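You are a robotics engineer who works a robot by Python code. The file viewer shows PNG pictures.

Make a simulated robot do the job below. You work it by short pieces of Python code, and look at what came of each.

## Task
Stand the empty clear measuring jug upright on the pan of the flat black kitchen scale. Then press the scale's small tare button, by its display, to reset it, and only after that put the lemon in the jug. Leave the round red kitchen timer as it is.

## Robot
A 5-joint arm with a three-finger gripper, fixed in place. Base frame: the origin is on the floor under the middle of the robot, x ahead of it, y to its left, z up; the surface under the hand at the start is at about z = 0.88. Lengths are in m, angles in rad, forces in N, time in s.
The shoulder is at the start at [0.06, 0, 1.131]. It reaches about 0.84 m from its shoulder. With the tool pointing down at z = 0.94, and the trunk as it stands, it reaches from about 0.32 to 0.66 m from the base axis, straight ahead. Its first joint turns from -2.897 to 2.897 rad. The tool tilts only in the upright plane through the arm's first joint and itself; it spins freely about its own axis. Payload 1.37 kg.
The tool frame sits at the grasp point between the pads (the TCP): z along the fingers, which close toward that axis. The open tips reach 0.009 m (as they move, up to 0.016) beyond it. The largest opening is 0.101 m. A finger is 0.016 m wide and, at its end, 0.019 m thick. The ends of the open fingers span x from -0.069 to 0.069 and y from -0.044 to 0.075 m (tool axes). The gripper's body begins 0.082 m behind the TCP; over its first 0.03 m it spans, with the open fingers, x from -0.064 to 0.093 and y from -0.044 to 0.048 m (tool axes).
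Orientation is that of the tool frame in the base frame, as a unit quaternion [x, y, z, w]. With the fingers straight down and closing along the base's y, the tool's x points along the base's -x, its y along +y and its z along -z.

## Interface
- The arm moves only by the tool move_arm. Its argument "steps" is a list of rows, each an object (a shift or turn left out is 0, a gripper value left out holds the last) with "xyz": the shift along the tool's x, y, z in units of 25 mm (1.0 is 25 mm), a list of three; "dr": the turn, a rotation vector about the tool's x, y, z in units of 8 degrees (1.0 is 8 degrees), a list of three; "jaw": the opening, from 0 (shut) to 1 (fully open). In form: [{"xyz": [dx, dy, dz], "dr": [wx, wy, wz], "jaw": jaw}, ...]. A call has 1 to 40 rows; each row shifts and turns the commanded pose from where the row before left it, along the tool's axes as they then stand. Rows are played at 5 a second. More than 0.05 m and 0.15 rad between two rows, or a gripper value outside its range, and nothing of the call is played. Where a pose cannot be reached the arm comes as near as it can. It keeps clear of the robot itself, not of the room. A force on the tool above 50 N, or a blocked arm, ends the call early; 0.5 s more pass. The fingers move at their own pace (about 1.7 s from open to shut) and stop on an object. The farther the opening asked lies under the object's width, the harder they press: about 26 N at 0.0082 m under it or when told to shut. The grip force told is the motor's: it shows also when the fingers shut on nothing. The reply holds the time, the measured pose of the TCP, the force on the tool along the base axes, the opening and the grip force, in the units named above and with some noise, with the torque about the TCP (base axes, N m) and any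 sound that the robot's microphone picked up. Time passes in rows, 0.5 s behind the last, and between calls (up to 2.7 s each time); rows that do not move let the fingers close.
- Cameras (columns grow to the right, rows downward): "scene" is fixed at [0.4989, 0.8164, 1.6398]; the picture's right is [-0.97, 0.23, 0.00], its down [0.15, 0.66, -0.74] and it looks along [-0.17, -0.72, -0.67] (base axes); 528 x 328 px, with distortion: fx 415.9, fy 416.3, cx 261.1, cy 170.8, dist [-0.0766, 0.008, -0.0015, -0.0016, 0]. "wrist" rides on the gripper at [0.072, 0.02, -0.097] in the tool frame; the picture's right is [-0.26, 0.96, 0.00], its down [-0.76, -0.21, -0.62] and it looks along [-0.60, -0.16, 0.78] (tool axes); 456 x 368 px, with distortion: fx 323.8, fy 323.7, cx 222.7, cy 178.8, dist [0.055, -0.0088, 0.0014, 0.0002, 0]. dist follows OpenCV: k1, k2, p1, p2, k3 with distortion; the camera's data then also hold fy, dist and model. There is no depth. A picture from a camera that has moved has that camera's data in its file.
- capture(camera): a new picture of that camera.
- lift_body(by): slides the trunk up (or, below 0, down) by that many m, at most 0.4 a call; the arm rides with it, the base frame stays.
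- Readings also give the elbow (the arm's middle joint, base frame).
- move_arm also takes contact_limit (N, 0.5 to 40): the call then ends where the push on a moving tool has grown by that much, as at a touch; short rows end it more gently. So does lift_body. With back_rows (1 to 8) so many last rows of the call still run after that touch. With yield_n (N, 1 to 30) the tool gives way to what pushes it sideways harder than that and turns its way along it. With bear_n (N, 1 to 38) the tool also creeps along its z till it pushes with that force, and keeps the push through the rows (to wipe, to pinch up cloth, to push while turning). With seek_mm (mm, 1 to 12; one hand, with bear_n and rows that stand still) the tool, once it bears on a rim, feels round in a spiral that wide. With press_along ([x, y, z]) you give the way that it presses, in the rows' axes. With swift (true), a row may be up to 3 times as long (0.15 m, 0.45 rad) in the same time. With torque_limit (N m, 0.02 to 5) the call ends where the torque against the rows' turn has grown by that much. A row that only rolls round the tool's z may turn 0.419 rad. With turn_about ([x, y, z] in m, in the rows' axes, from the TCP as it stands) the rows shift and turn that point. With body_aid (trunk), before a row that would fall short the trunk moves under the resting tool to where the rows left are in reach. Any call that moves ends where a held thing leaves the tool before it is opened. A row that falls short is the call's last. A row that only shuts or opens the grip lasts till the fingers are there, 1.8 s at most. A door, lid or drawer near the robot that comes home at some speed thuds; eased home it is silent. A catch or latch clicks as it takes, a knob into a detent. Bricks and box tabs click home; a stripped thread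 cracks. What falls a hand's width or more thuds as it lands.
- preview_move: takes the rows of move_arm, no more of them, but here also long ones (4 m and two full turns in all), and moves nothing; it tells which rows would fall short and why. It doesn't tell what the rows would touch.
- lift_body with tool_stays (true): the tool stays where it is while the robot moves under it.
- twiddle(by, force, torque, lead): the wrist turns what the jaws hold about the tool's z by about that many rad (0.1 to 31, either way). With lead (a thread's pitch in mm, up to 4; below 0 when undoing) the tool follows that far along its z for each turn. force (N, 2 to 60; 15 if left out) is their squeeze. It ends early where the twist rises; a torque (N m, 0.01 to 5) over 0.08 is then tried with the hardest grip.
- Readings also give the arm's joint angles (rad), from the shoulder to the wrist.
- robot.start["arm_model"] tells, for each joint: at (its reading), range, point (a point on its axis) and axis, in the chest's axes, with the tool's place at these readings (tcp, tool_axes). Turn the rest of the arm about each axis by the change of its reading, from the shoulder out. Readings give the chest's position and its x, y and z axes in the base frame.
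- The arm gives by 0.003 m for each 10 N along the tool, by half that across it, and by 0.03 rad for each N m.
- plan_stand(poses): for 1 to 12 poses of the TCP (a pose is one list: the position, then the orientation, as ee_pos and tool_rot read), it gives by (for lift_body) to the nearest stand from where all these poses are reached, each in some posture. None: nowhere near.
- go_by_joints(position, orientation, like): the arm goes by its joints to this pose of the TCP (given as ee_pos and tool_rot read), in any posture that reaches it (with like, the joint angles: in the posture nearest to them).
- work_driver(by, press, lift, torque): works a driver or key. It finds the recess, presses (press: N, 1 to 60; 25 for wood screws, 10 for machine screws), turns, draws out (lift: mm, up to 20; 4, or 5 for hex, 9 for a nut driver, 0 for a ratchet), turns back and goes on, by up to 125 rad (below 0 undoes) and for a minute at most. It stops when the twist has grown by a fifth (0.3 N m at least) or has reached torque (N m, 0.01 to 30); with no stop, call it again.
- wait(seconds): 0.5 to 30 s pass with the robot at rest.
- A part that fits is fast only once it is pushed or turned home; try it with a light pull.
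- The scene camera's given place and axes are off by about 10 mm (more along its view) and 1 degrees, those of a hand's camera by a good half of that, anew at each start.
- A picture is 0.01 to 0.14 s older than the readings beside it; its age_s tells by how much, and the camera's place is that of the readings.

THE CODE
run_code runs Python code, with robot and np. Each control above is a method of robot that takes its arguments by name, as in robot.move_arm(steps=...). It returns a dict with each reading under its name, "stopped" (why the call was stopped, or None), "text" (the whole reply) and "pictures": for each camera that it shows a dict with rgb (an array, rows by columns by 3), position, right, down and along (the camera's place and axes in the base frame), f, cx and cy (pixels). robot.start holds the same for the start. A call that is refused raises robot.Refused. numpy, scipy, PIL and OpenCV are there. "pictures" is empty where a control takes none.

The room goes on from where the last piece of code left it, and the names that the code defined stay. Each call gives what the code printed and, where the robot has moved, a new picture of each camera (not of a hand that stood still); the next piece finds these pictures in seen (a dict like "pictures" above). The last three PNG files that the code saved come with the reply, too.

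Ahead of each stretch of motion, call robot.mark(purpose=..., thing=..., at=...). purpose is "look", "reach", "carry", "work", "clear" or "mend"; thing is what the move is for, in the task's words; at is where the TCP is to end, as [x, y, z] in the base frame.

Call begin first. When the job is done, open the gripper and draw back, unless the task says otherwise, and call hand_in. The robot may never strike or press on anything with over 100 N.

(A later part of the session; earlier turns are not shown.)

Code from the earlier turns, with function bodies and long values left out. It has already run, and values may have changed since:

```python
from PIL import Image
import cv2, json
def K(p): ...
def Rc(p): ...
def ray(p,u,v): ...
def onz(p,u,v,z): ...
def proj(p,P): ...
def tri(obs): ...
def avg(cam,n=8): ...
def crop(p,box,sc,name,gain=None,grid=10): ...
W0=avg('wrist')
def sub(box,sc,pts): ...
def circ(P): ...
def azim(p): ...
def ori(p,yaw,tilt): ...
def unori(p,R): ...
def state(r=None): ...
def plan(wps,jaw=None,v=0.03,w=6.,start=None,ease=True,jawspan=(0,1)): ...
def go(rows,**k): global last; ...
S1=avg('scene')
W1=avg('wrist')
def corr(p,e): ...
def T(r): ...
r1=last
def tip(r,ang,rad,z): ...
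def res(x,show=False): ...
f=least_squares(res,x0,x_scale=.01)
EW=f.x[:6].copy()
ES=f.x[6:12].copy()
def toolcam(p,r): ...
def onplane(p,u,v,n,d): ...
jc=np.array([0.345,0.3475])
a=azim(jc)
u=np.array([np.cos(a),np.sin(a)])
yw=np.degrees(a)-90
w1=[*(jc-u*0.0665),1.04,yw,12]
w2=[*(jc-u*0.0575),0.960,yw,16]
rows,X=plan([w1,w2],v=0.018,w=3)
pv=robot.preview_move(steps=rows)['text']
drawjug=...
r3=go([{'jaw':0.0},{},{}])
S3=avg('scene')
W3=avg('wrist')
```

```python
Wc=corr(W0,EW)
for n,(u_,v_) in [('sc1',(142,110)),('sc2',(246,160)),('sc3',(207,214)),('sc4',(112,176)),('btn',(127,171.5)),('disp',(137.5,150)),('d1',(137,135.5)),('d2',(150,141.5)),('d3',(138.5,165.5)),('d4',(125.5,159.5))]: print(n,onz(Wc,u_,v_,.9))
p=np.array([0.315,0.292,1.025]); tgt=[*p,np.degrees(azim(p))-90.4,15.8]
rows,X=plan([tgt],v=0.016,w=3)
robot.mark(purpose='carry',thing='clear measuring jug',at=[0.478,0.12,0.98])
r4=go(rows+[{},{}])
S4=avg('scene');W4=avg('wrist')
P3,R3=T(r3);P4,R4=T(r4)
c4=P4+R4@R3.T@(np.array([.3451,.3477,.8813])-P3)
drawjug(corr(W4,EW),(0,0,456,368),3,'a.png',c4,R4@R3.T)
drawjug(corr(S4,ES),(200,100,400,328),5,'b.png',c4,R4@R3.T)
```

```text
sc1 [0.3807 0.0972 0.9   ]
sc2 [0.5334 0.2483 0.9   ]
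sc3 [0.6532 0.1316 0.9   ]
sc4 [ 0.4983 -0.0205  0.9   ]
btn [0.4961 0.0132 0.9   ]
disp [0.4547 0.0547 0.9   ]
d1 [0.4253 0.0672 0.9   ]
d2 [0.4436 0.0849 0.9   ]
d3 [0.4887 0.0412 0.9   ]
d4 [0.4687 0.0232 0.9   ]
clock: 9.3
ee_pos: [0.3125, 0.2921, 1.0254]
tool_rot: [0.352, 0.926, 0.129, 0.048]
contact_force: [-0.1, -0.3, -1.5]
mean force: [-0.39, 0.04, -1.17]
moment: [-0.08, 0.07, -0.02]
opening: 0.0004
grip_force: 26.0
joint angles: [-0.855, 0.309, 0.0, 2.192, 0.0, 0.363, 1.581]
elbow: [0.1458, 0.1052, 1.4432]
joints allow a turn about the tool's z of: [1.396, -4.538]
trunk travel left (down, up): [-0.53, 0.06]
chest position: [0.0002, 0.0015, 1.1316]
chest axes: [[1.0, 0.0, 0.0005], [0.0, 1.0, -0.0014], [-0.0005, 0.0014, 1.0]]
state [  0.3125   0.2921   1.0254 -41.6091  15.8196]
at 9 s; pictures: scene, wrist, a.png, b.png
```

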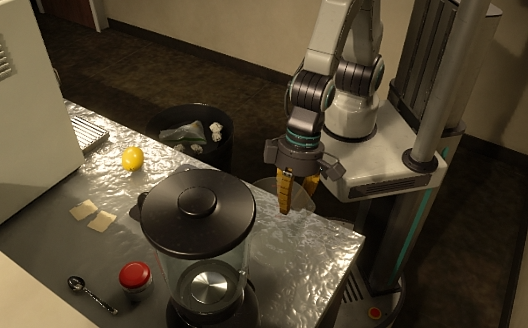

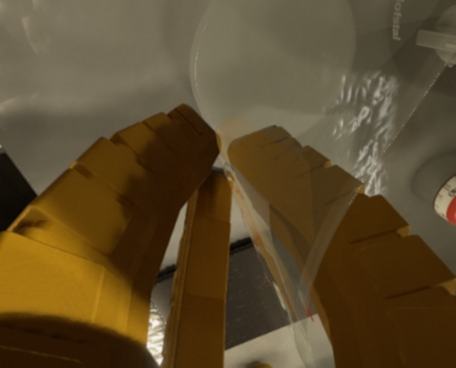

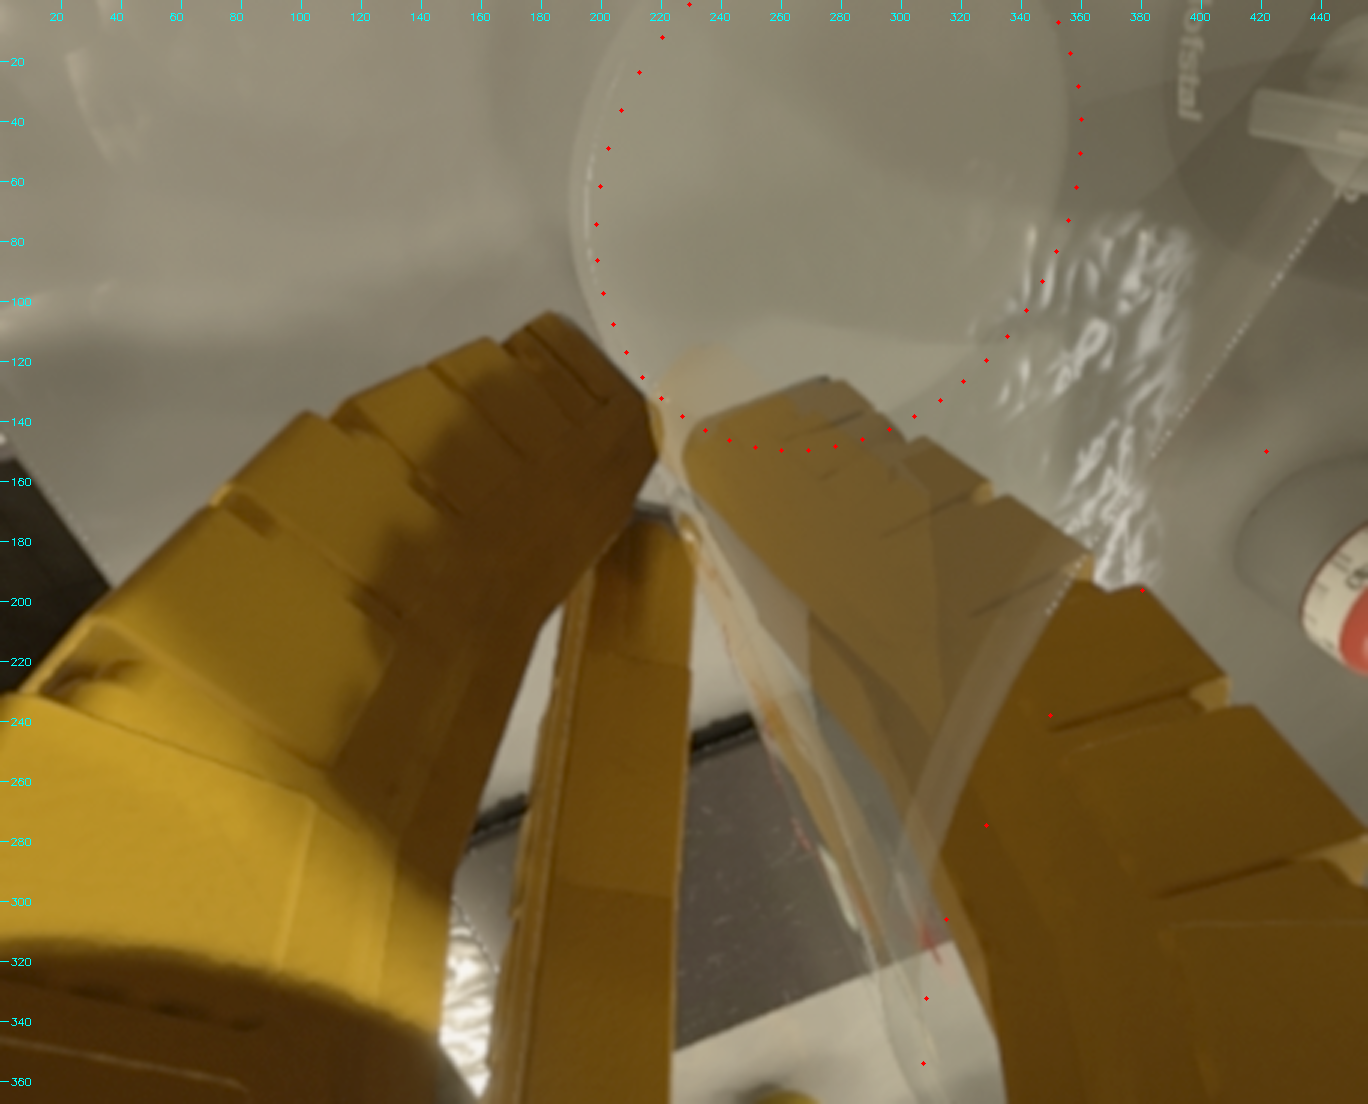

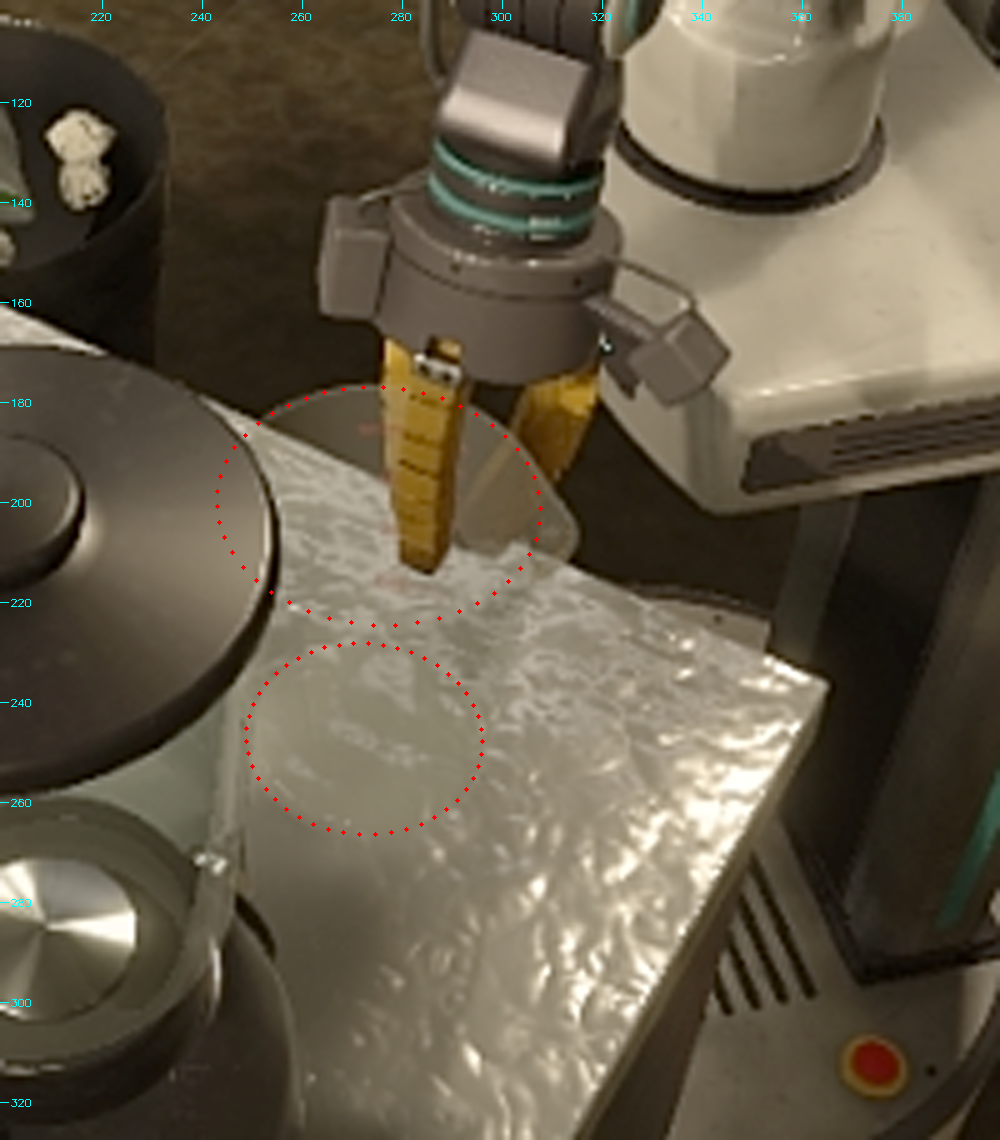

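```python
nrm=np.array([np.cos(np.radians(-45.3)),np.sin(np.radians(-45.3)),0])
for z in(.89,.895,.9,.905,.91):
    print(z,[round(float(onz(corr(p,EW),u_,v_,z)@nrm),4) for p,u_,v_ in[(W0,160,194.2),(W0,190,206.3),(W1,240,284.6),(W1,300,274.5),(W4,240,343.5),(W4,270,331.7)]])
pc=np.array([0.533,0.130]);a=azim(pc);u=np.array([np.cos(a),np.sin(a)]);g=pc-u*0.055
def wp(x,y,z,t=16.3,off=-90.4): return [x,y,z,np.degrees(azim([x,y]))+off,t]
rows,X=plan([wp(0.395,0.21,1.035),wp(0.465,0.133,1.022),wp(*g,1.003)],v=0.024,w=5)
print(X);pv=robot.preview_move(steps=rows)['text'];print(pv)
if 'every row' in pv:
    r5=go(rows)
    S5=avg('scene');W5=avg('wrist')
    crop(W5,(0,0,456,368),3,'a.png',0.6,grid=20);crop(S5,(100,50,300,250),5,'b.png',0.7,grid=20)
```

```text
0.89 [0.3717, 0.3721, 0.3785, 0.378, 0.3752, 0.3764]
0.895 [0.3674, 0.3678, 0.3712, 0.3707, 0.3655, 0.3667]
0.9 [0.363, 0.3634, 0.3638, 0.3634, 0.3559, 0.3571]
0.905 [0.3587, 0.359, 0.3565, 0.356, 0.3463, 0.3475]
0.91 [0.3543, 0.3547, 0.3492, 0.3487, 0.3367, 0.3378]
[[  0.3125   0.2921   1.0254 -41.6091  15.8196]
 [  0.318    0.2869   1.0268 -42.7331  15.8673]
 [  0.329    0.2763   1.0292 -44.9657  15.9606]
 [  0.3454   0.2604   1.0319 -48.2759  16.0893]
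 [  0.3615   0.2443   1.0337 -51.5398  16.1955]
 [  0.3775   0.2281   1.0347 -54.7575  16.2691]
 [  0.3933   0.2117   1.035  -57.9288  16.2997]
 [  0.4092   0.1949   1.0345 -61.1221  16.3   ]
 [  0.4253   0.1775   1.0327 -64.3558  16.3   ]
 [  0.441    0.1601   1.0297 -67.4926  16.3   ]
 [  0.4557   0.1436   1.0255 -70.3938  16.3   ]
 [  0.4688   0.1286   1.0193 -72.9174  16.3   ]
 [  0.4764   0.1197   1.0089 -74.3463  16.3   ]
 [  0.48     0.1154   1.003  -75.0105  16.3   ]]
every row is in reach
clock: 12.4
ee_pos: [0.4829, 0.1147, 1.0026]
tool_rot: [0.601, 0.786, 0.113, 0.087]
contact_force: [0.2, 0.2, -1.4]
moment: [-0.02, 0.08, 0.03]
opening: 0.0004
grip_force: 26.3
joint angles: [-0.264, 0.469, 0.0, 2.019, 0.0, 0.365, 1.571]
elbow: [0.2358, 0.047, 1.417]
joints allow a turn about the tool's z of: [1.396, -4.538]
trunk travel left (down, up): [-0.53, 0.06]
chest position: [0.0004, 0.0012, 1.1317]
chest axes: [[1.0, 0.0, 0.0], [0.0, 1.0, -0.001], [0.0, 0.001, 1.0]]
state [  0.4829   0.1147   1.0026 -74.7974  16.4034]
at 12 s; pictures: scene, wrist, a.png, b.png
```

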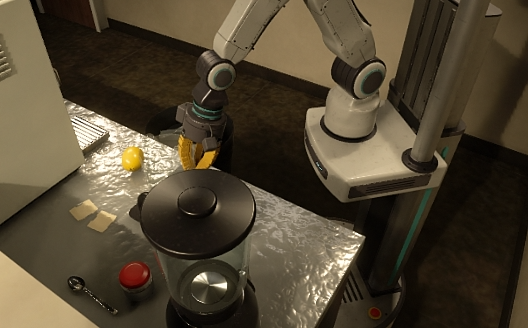

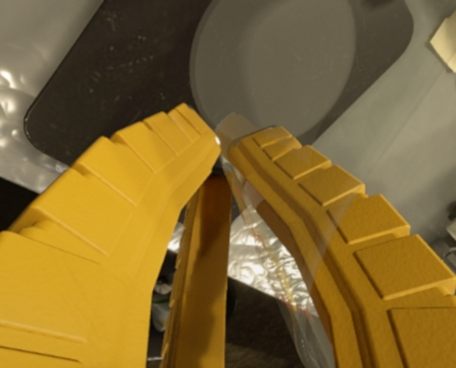

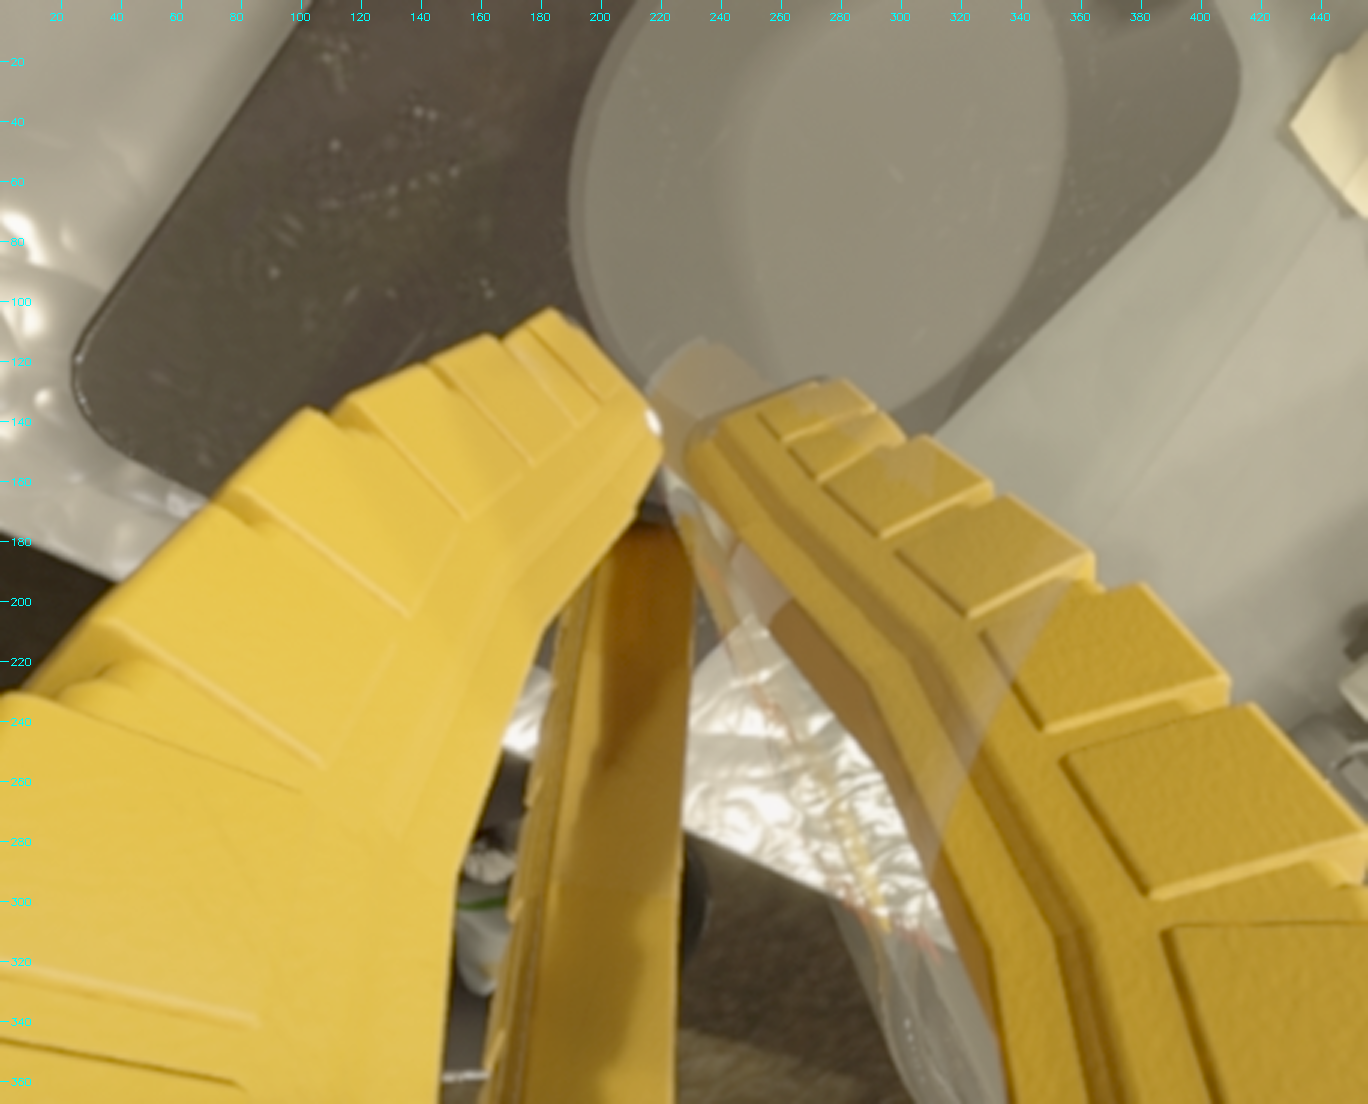

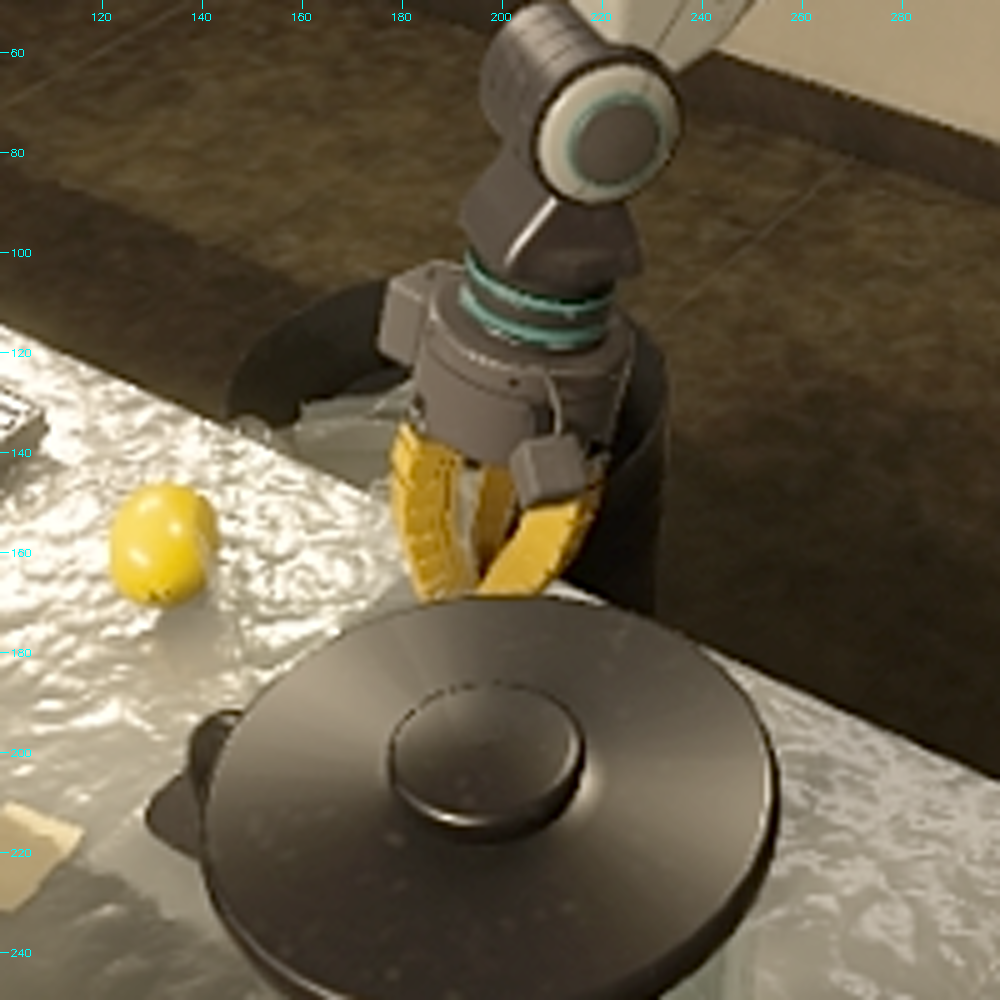

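```python
lng=np.array([np.cos(np.radians(44.7)),np.sin(np.radians(44.7)),0])
C=corr(W5,EW)
for z in(.895,.9):
    print(z,'sides',[round(float(onz(C,*uv,z)@nrm),4) for uv in[(104,1),(45,90),(320,135),(395,60)]],'front',[round(float(onz(C,*uv,z)@lng),4) for uv in[(50,156),(66,163)]])
bot5=sub((0,0),3,[(635,5),(585,100),(570,200),(585,300),(630,375),(900,405),(980,335),(1040,235),(1067,120),(1052,10)])
for z in(.92,.925,.93):
    c=circ([onz(C,*uv,z) for uv in bot5]);print(z,c,c[0]@nrm[:2],c[0]@lng[:2])
s=state();tgt=s.copy();tgt[:3]=[0.4815,0.1155,0.968]
rows,X=plan([tgt],v=0.003,ease=False)
r6=go(rows,contact_limit=2.5)
W6=avg('wrist');crop(W6,(0,0,456,368),3,'a.png',0.6,grid=20)
```

```text
0.895 sides [0.1985, 0.1998, 0.3666, 0.3656] front [0.3412, 0.3419]
0.9 sides [0.1982, 0.1995, 0.3621, 0.3611] front [0.344, 0.3447]
0.92 (array([0.5351, 0.1308]), np.float64(0.05029089065525312), np.float64(0.0002721793459022332)) 0.28341054768778573 0.4722886574375921
0.925 (array([0.5327, 0.1322]), np.float64(0.048851129541071424), np.float64(0.0002643872143013274)) 0.2807006564860697 0.4716625798013838
0.93 (array([0.5303, 0.1337]), np.float64(0.04741136842689667), np.float64(0.0002565950827004098)) 0.27799076528435235 0.47103650216517734
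clock: 15.1
ee_pos: [0.4796, 0.1157, 0.978]
tool_rot: [0.602, 0.786, 0.114, 0.086]
contact_force: [-0.8, -0.6, -0.7]
moment: [-0.04, 0.11, 0.01]
opening: 0.0004
grip_force: 25.8
joint angles: [-0.267, 0.518, 0.0, 2.054, 0.0, 0.281, 1.574]
elbow: [0.2518, 0.0537, 1.4073]
joints allow a turn about the tool's z of: [1.396, -4.538]
trunk travel left (down, up): [-0.53, 0.06]
chest position: [0.0004, 0.0012, 1.1317]
chest axes: [[1.0, 0.0, 0.0], [0.0, 1.0, -0.001], [0.0, 0.001, 1.0]]
stopped in row 11: the force on the tool changed by as much as was asked; the commanded pose now lies on the row's line, as far along as the tool got
state [  0.4796   0.1157   0.978  -74.9005  16.415 ]
at 15 s; pictures: scene, wrist, a.png
```

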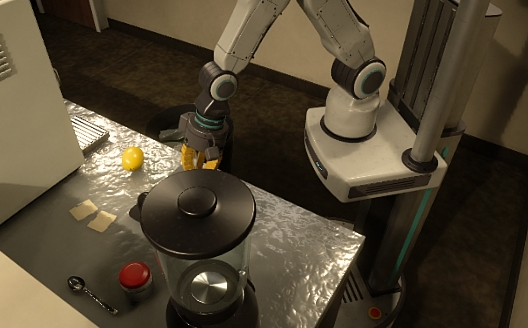

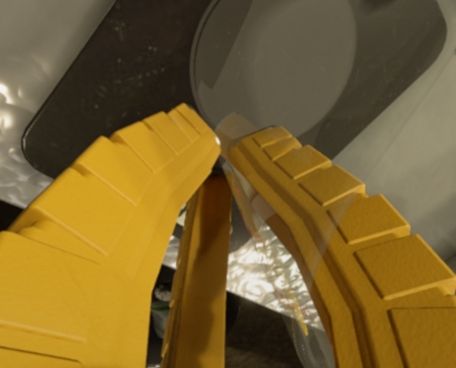

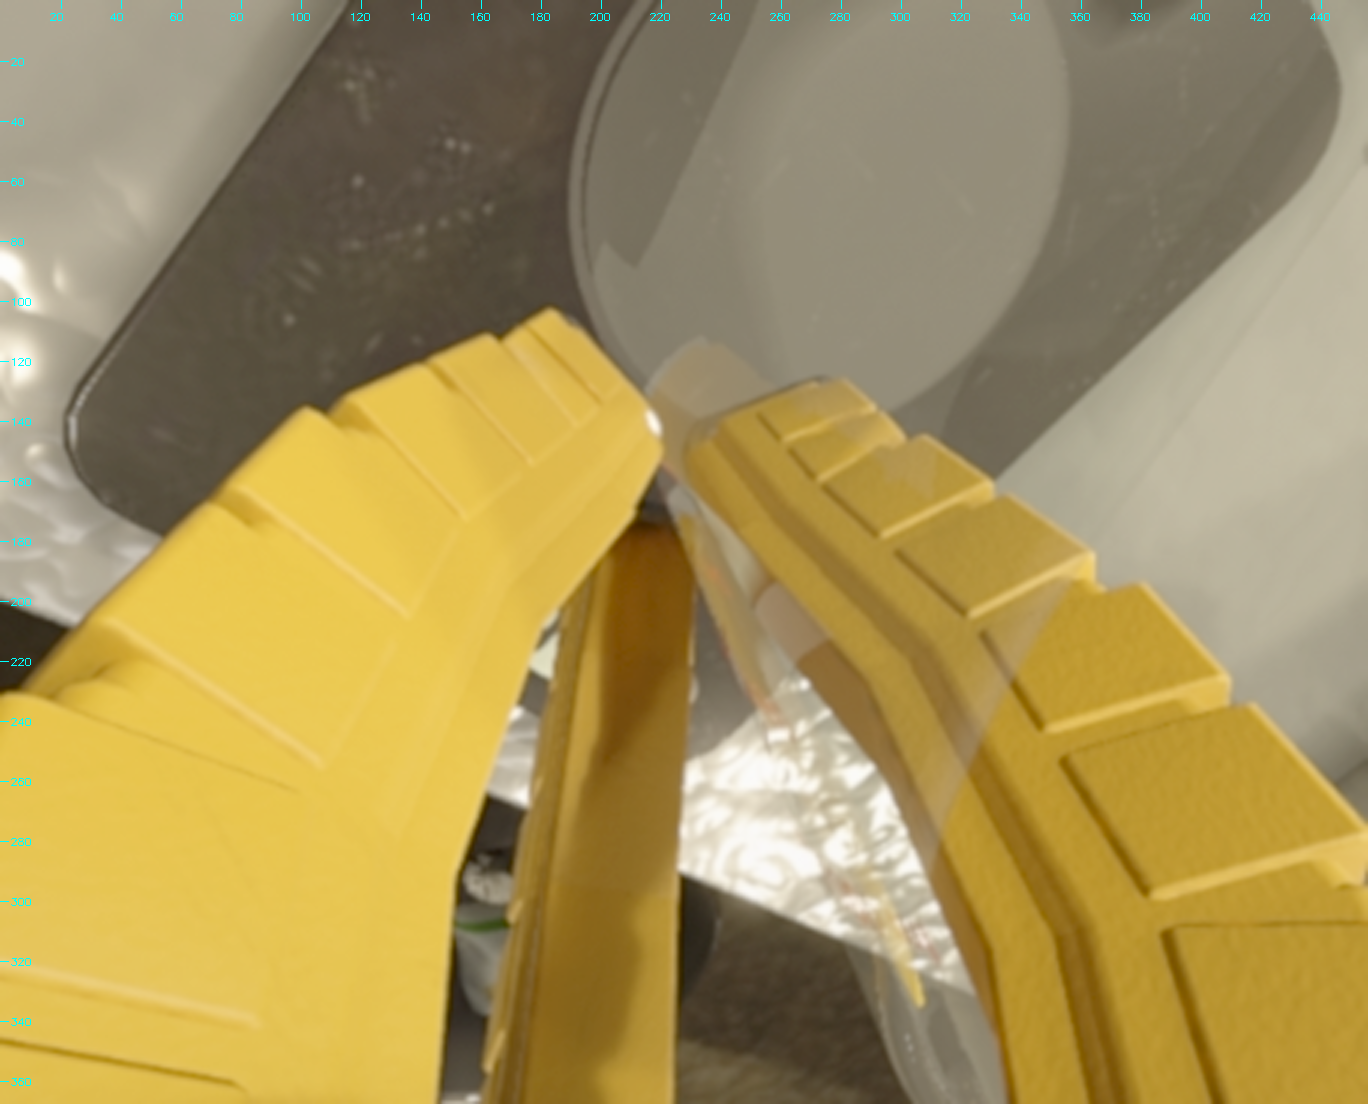

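```python
from scipy.spatial import cKDTree
def jugpts(c,zb,hd):
    P=[];t=np.linspace(0,2*np.pi,120,endpoint=False)
    for z in np.linspace(0,.142,48):
        r=.0483+z*.0735+ (0.013*np.exp(-(((t-np.radians(hd+180)+np.pi)%(2*np.pi)-np.pi)/.25)**2)*max(0,(z-.11)/.032))
        P+=list(np.c_[c[0]+r*np.cos(t),c[1]+r*np.sin(t),zb+z+0*t])
    d=np.array([np.cos(np.radians(hd)),np.sin(np.radians(hd))]);n=np.array([-d[1],d[0]])
    for z in np.linspace(.02,.138,30):
        for r in np.linspace(.058,.097,12):
            for w in(-.009,0,.009):P.append([*(c+d*r+n*w),zb+z])
    return np.array(P)
def handpts(op):
    # inner profile root,kink,tip (r,z)
    k=np.interp(op,[0,.049,.099],[.019,.029,.04]);tr=np.interp(op,[0,.049,.099],[.001,.0245,.056]);tz=np.interp(op,[0,.049,.099],[.005,.013,.009])
    prof=np.array([[.022,-.08],[k,-.03],[tr,tz]]);P=[]
    for ang in(90,210,330):
        e=np.array([np.cos(np.radians(ang)),np.sin(np.radians(ang)),0]);t=np.array([-e[1],e[0],0])
        for i in range(2):
            d=prof[i+1]-prof[i];n=np.array([d[1],-d[0]])/np.linalg.norm(d)
            for s in np.linspace(0,1,12):
                for th in(0,.011,.022):
                    for w in(-.008,.008):
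                        q=prof[i]+d*s+n*th;P.append(e*q[0]+t*w+[0,0,q[1]])
    for z in(-.082,-.1,-.13):
        for t in np.linspace(0,6.28,40):P.append([.045*np.cos(t),.045*np.sin(t),z])
        for y in(-.018,0,.018):
            for x in(-.064,-.055):P.append([x,y,z])
    for x in(.056,.065,.075,.085,.095):
        for y in(0,.02,.04):
            for z in(-.082,-.115):P.append([x,y,z])
    return np.array(P)
JT=cKDTree(jugpts(np.array([.532,.131]),.899,-63.5))
def clear(X,op): 
    H=handpts(op);return np.array([JT.query(H@ori(x[:3],*x[3:]).T+x[:3])[0].min() for x in X])
rows,X=plan([[0.4725,0.1135,1.03,-74.9,14],[0.469,0.111,1.075,-70,10],[0.482,0.055,1.092,-25,5],[0.515,-0.008,1.06,25,1],[0.526,-0.017,0.985,45,0]],v=0.02,w=7)
print(np.c_[X,clear(X,.049)]);print(max(np.linalg.norm(r['dr']) for r in rows)*8)
pv=robot.preview_move(steps=rows)['text'];print(pv)
```

```text
[[  0.4796   0.1157   0.978  -74.9005  16.415    0.008 ]
 [  0.4785   0.1155   0.9844 -74.9005  16.2415   0.0086]
 [  0.4766   0.115    0.9972 -74.9005  15.7662   0.0096]
 [  0.474    0.1141   1.0164 -74.9002  14.8016   0.0109]
 [  0.4719   0.1132   1.0362 -74.7799  13.5924   0.0117]
 [  0.47     0.1123   1.0596 -72.9815  11.7162   0.014 ]
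 [  0.469    0.1111   1.0748 -70.0939  10.0361   0.0248]
 [  0.4694   0.1076   1.0796 -66.1431   9.0009   0.0294]
 [  0.4706   0.101    1.0836 -60.4125   8.1173   0.0336]
 [  0.4725   0.0922   1.0868 -53.4131   7.3515   0.0374]
 [  0.4748   0.082    1.0892 -45.6571   6.6704   0.038 ]
 [  0.4774   0.0714   1.0909 -37.6565   6.0408   0.0384]
 [  0.4801   0.0613   1.0918 -29.9236   5.4295   0.0387]
 [  0.4829   0.0523   1.0919 -22.9009   4.8051   0.0378]
 [  0.4865   0.0429   1.0908 -15.9435   4.172    0.0353]
 [  0.4909   0.0328   1.0883  -8.8494   3.5481   0.0329]
 [  0.4959   0.0226   1.0846  -1.7348   2.9464   0.0303]
 [  0.5011   0.0129   1.0799   5.2836   2.38     0.0294]
 [  0.5062   0.0042   1.0742  12.0894   1.862    0.0312]
 [  0.5108  -0.0029   1.0677  18.5662   1.4055   0.0349]
 [  0.5148  -0.0078   1.0605  24.5974   1.0236   0.0391]
 [  0.518   -0.0111   1.0494  30.1786   0.7034   0.0432]
 [  0.521   -0.014    1.0314  35.4251   0.4209   0.0417]
 [  0.5236  -0.0161   1.0091  40.3585   0.1838   0.0396]
 [  0.5252  -0.0169   0.9931  43.484    0.0548   0.0378]
 [  0.526   -0.017    0.985   45.       0.       0.0309]]
8.035964741810044
every row is in reach
at 15 s; pictures: scene, wrist
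```

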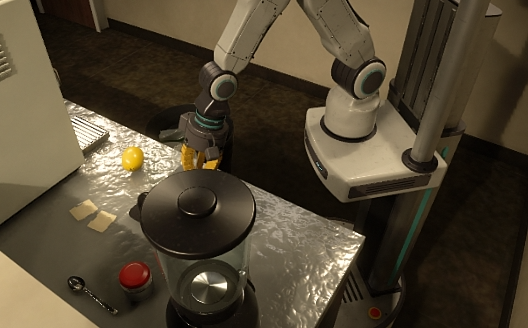

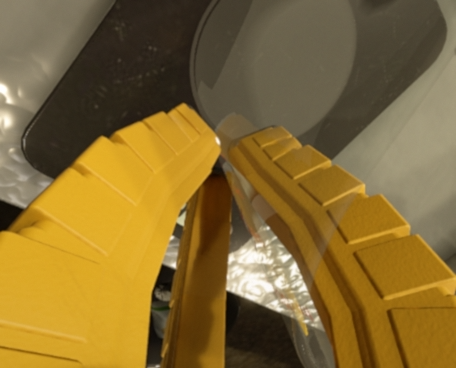

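```python
rows,X=plan([[0.4725,0.1135,1.03,-74.9,14],[0.469,0.111,1.075,-70,10]],v=0.018,w=7)
robot.mark(purpose='clear',thing='clear measuring jug',at=[0.469,0.111,1.075])
r7=go([{'jaw':0.5},{}]+rows)
S7=avg('scene');W7=avg('wrist')
drawjug(corr(W7,EW),(0,0,456,368),3,'a.png',np.array([.532,.131,.899]))
drawjug(corr(S7,ES),(100,50,300,250),5,'b.png',np.array([.532,.131,.899]))
```

```text
clock: 19.1
ee_pos: [0.4689, 0.1104, 1.0744]
tool_rot: [0.569, 0.818, 0.066, 0.057]
contact_force: [-0.1, -0.8, 1.0]
moment: [-0.01, 0.0, -0.02]
opening: 0.0493
grip_force: 3.0
joint angles: [-0.264, 0.356, 0.0, 1.859, 0.0, 0.752, 1.48]
elbow: [0.2042, 0.0403, 1.4367]
joints allow a turn about the tool's z of: [1.396, -4.363]
trunk travel left (down, up): [-0.53, 0.06]
chest position: [0.0002, 0.0012, 1.1317]
chest axes: [[1.0, 0.0, 0.0001], [0.0, 1.0, -0.001], [-0.0001, 0.001, 1.0]]
state [  0.4689   0.1104   1.0744 -69.6331  10.0025]
at 19 s; pictures: scene, wrist, a.png, b.png
```

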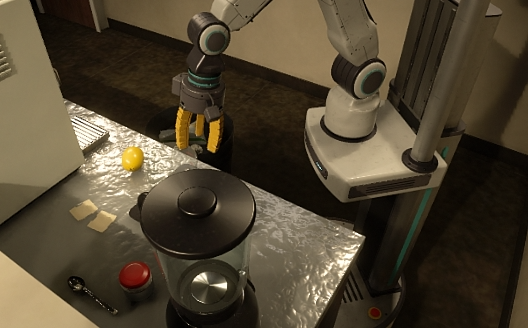

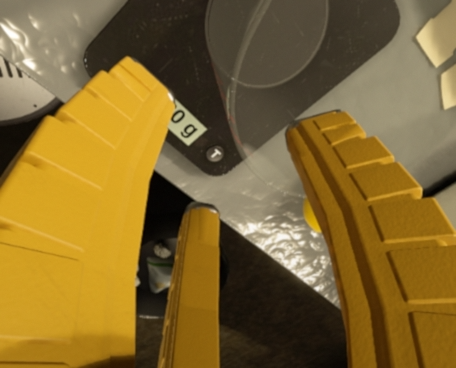

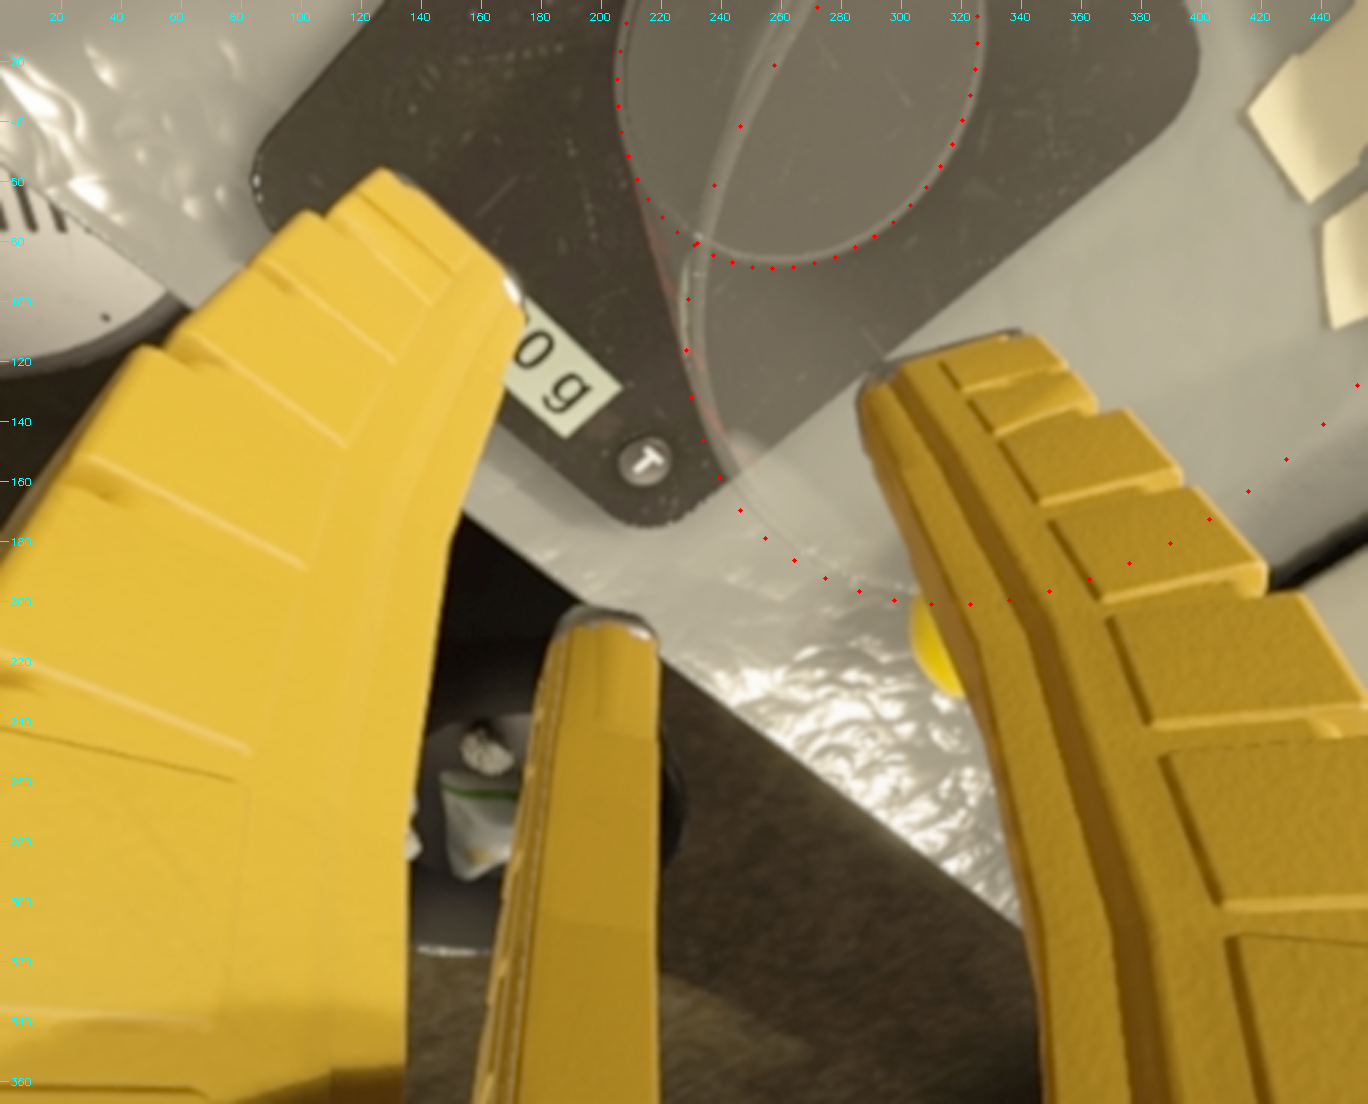

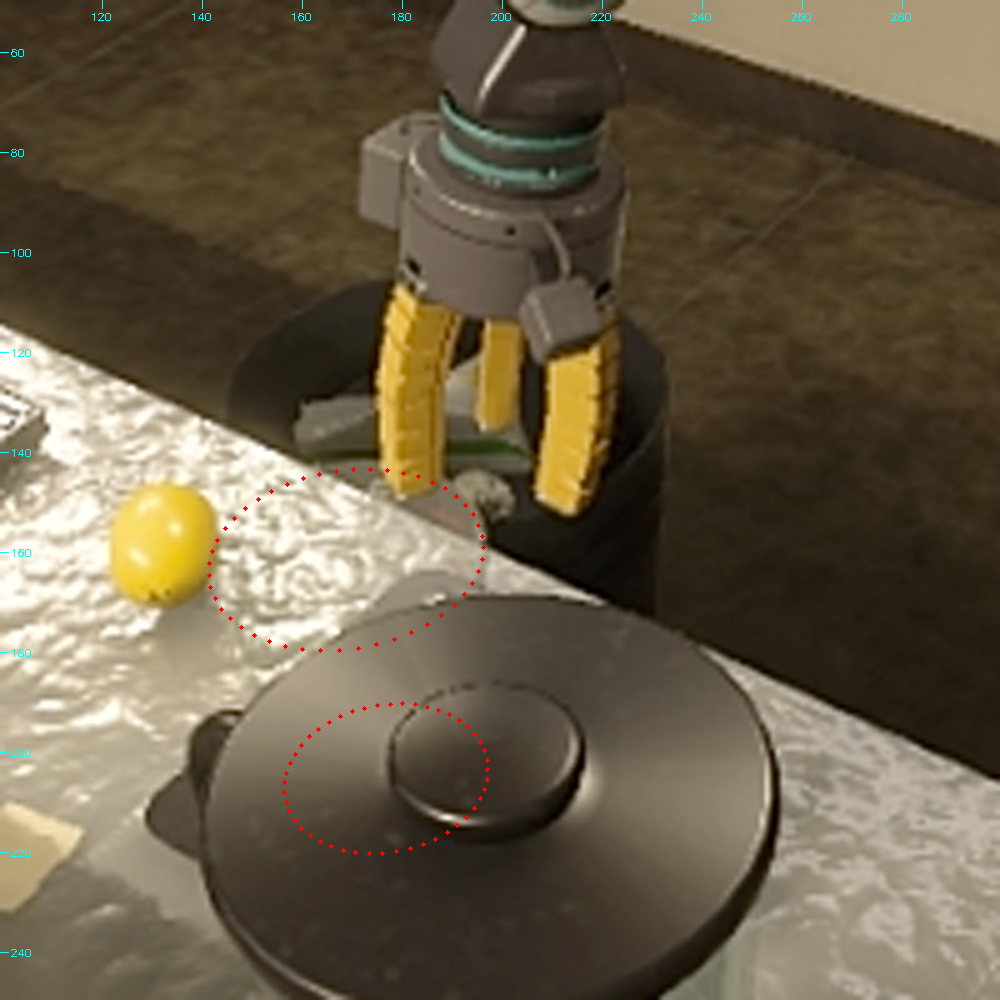

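```python
C=corr(W7,EW)
print(onz(C,215,153,.901),onz(C,206.3,153,.901),onz(C,223.7,153,.901),tri([(C,215,153),(Wc,127,171.5)]))
rows,X=plan([[0.482,0.055,1.09,-25,5],[0.515,-0.008,1.06,25,1],[0.525,-0.016,0.98,45,0]],v=0.02,w=7)
print(np.c_[X,clear(X,.049)])
robot.mark(purpose='reach',thing="scale's tare button",at=[0.525,-0.016,0.98])
r8=go(rows+[{}])
S8=avg('scene');W8=avg('wrist')
drawjug(corr(W8,EW),(0,0,456,368),3,'a.png',np.array([.532,.131,.899]))
drawjug(corr(S8,ES),(100,50,300,250),5,'b.png',np.array([.532,.131,.899]))
```

```text
[0.4984 0.0195 0.901 ] [0.4899 0.0197 0.901 ] [0.507  0.0192 0.901 ] (array([0.5012, 0.0103, 0.8902]), [0.002170730605243846, 0.00217073060524383])
[[  0.4689   0.1104   1.0744 -69.6331  10.0025   0.0246]
 [  0.4692   0.1076   1.0762 -67.3648   9.7151   0.0266]
 [  0.47     0.102    1.0793 -62.827    9.1491   0.0297]
 [  0.4714   0.0936   1.0831 -56.018    8.3233   0.0342]
 [  0.4733   0.0851   1.086  -49.2059   7.5282   0.0356]
 [  0.4755   0.0767   1.088  -42.3909   6.7669   0.0362]
 [  0.4779   0.0682   1.0893 -35.5727   6.0425   0.0366]
 [  0.4805   0.0597   1.0899 -28.7513   5.3581   0.0365]
 [  0.4834   0.051    1.0899 -21.8938   4.7113   0.0357]
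 [  0.4872   0.0413   1.0886 -14.8067   4.0693   0.033 ]
 [  0.4919   0.0309   1.0861  -7.576    3.4382   0.0309]
 [  0.4971   0.0205   1.0825  -0.3441   2.8325   0.0287]
 [  0.5024   0.0108   1.0778   6.7466   2.2669   0.029 ]
 [  0.5075   0.0023   1.0723  13.5538   1.756    0.0317]
 [  0.5119  -0.0043   1.066   19.9351   1.3145   0.0359]
 [  0.5154  -0.0084   1.0589  25.7512   0.9564   0.04  ]
 [  0.5183  -0.0113   1.0465  31.0961   0.6516   0.0426]
 [  0.5209  -0.0137   1.0277  36.0817   0.384    0.0408]
 [  0.5231  -0.0154   1.0047  40.7142   0.1635   0.0385]
 [  0.5244  -0.0159   0.9883  43.6096   0.0475   0.0342]
 [  0.525   -0.016    0.98    45.      -0.       0.0262]]
clock: 24.2
ee_pos: [0.5249, -0.0131, 0.9803]
tool_rot: [-0.382, 0.924, 0.0, -0.001]
contact_force: [-0.6, 0.2, -0.7]
moment: [0.02, 0.0, -0.02]
opening: 0.0493
grip_force: 2.6
joint angles: [0.03, 0.703, 0.0, 1.597, 0.0, 0.841, -0.813]
elbow: [0.3032, -0.0067, 1.3619]
joints allow a turn about the tool's z of: [3.665, -2.094]
trunk travel left (down, up): [-0.53, 0.06]
chest position: [0.0006, 0.0009, 1.1317]
chest axes: [[1.0, 0.0, -0.0002], [0.0, 1.0, -0.0007], [0.0002, 0.0007, 1.0]]
state [ 0.5249 -0.0131  0.9803 44.9223 -0.1046]
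at 24 s; pictures: scene, wrist, a.png, b.png
```

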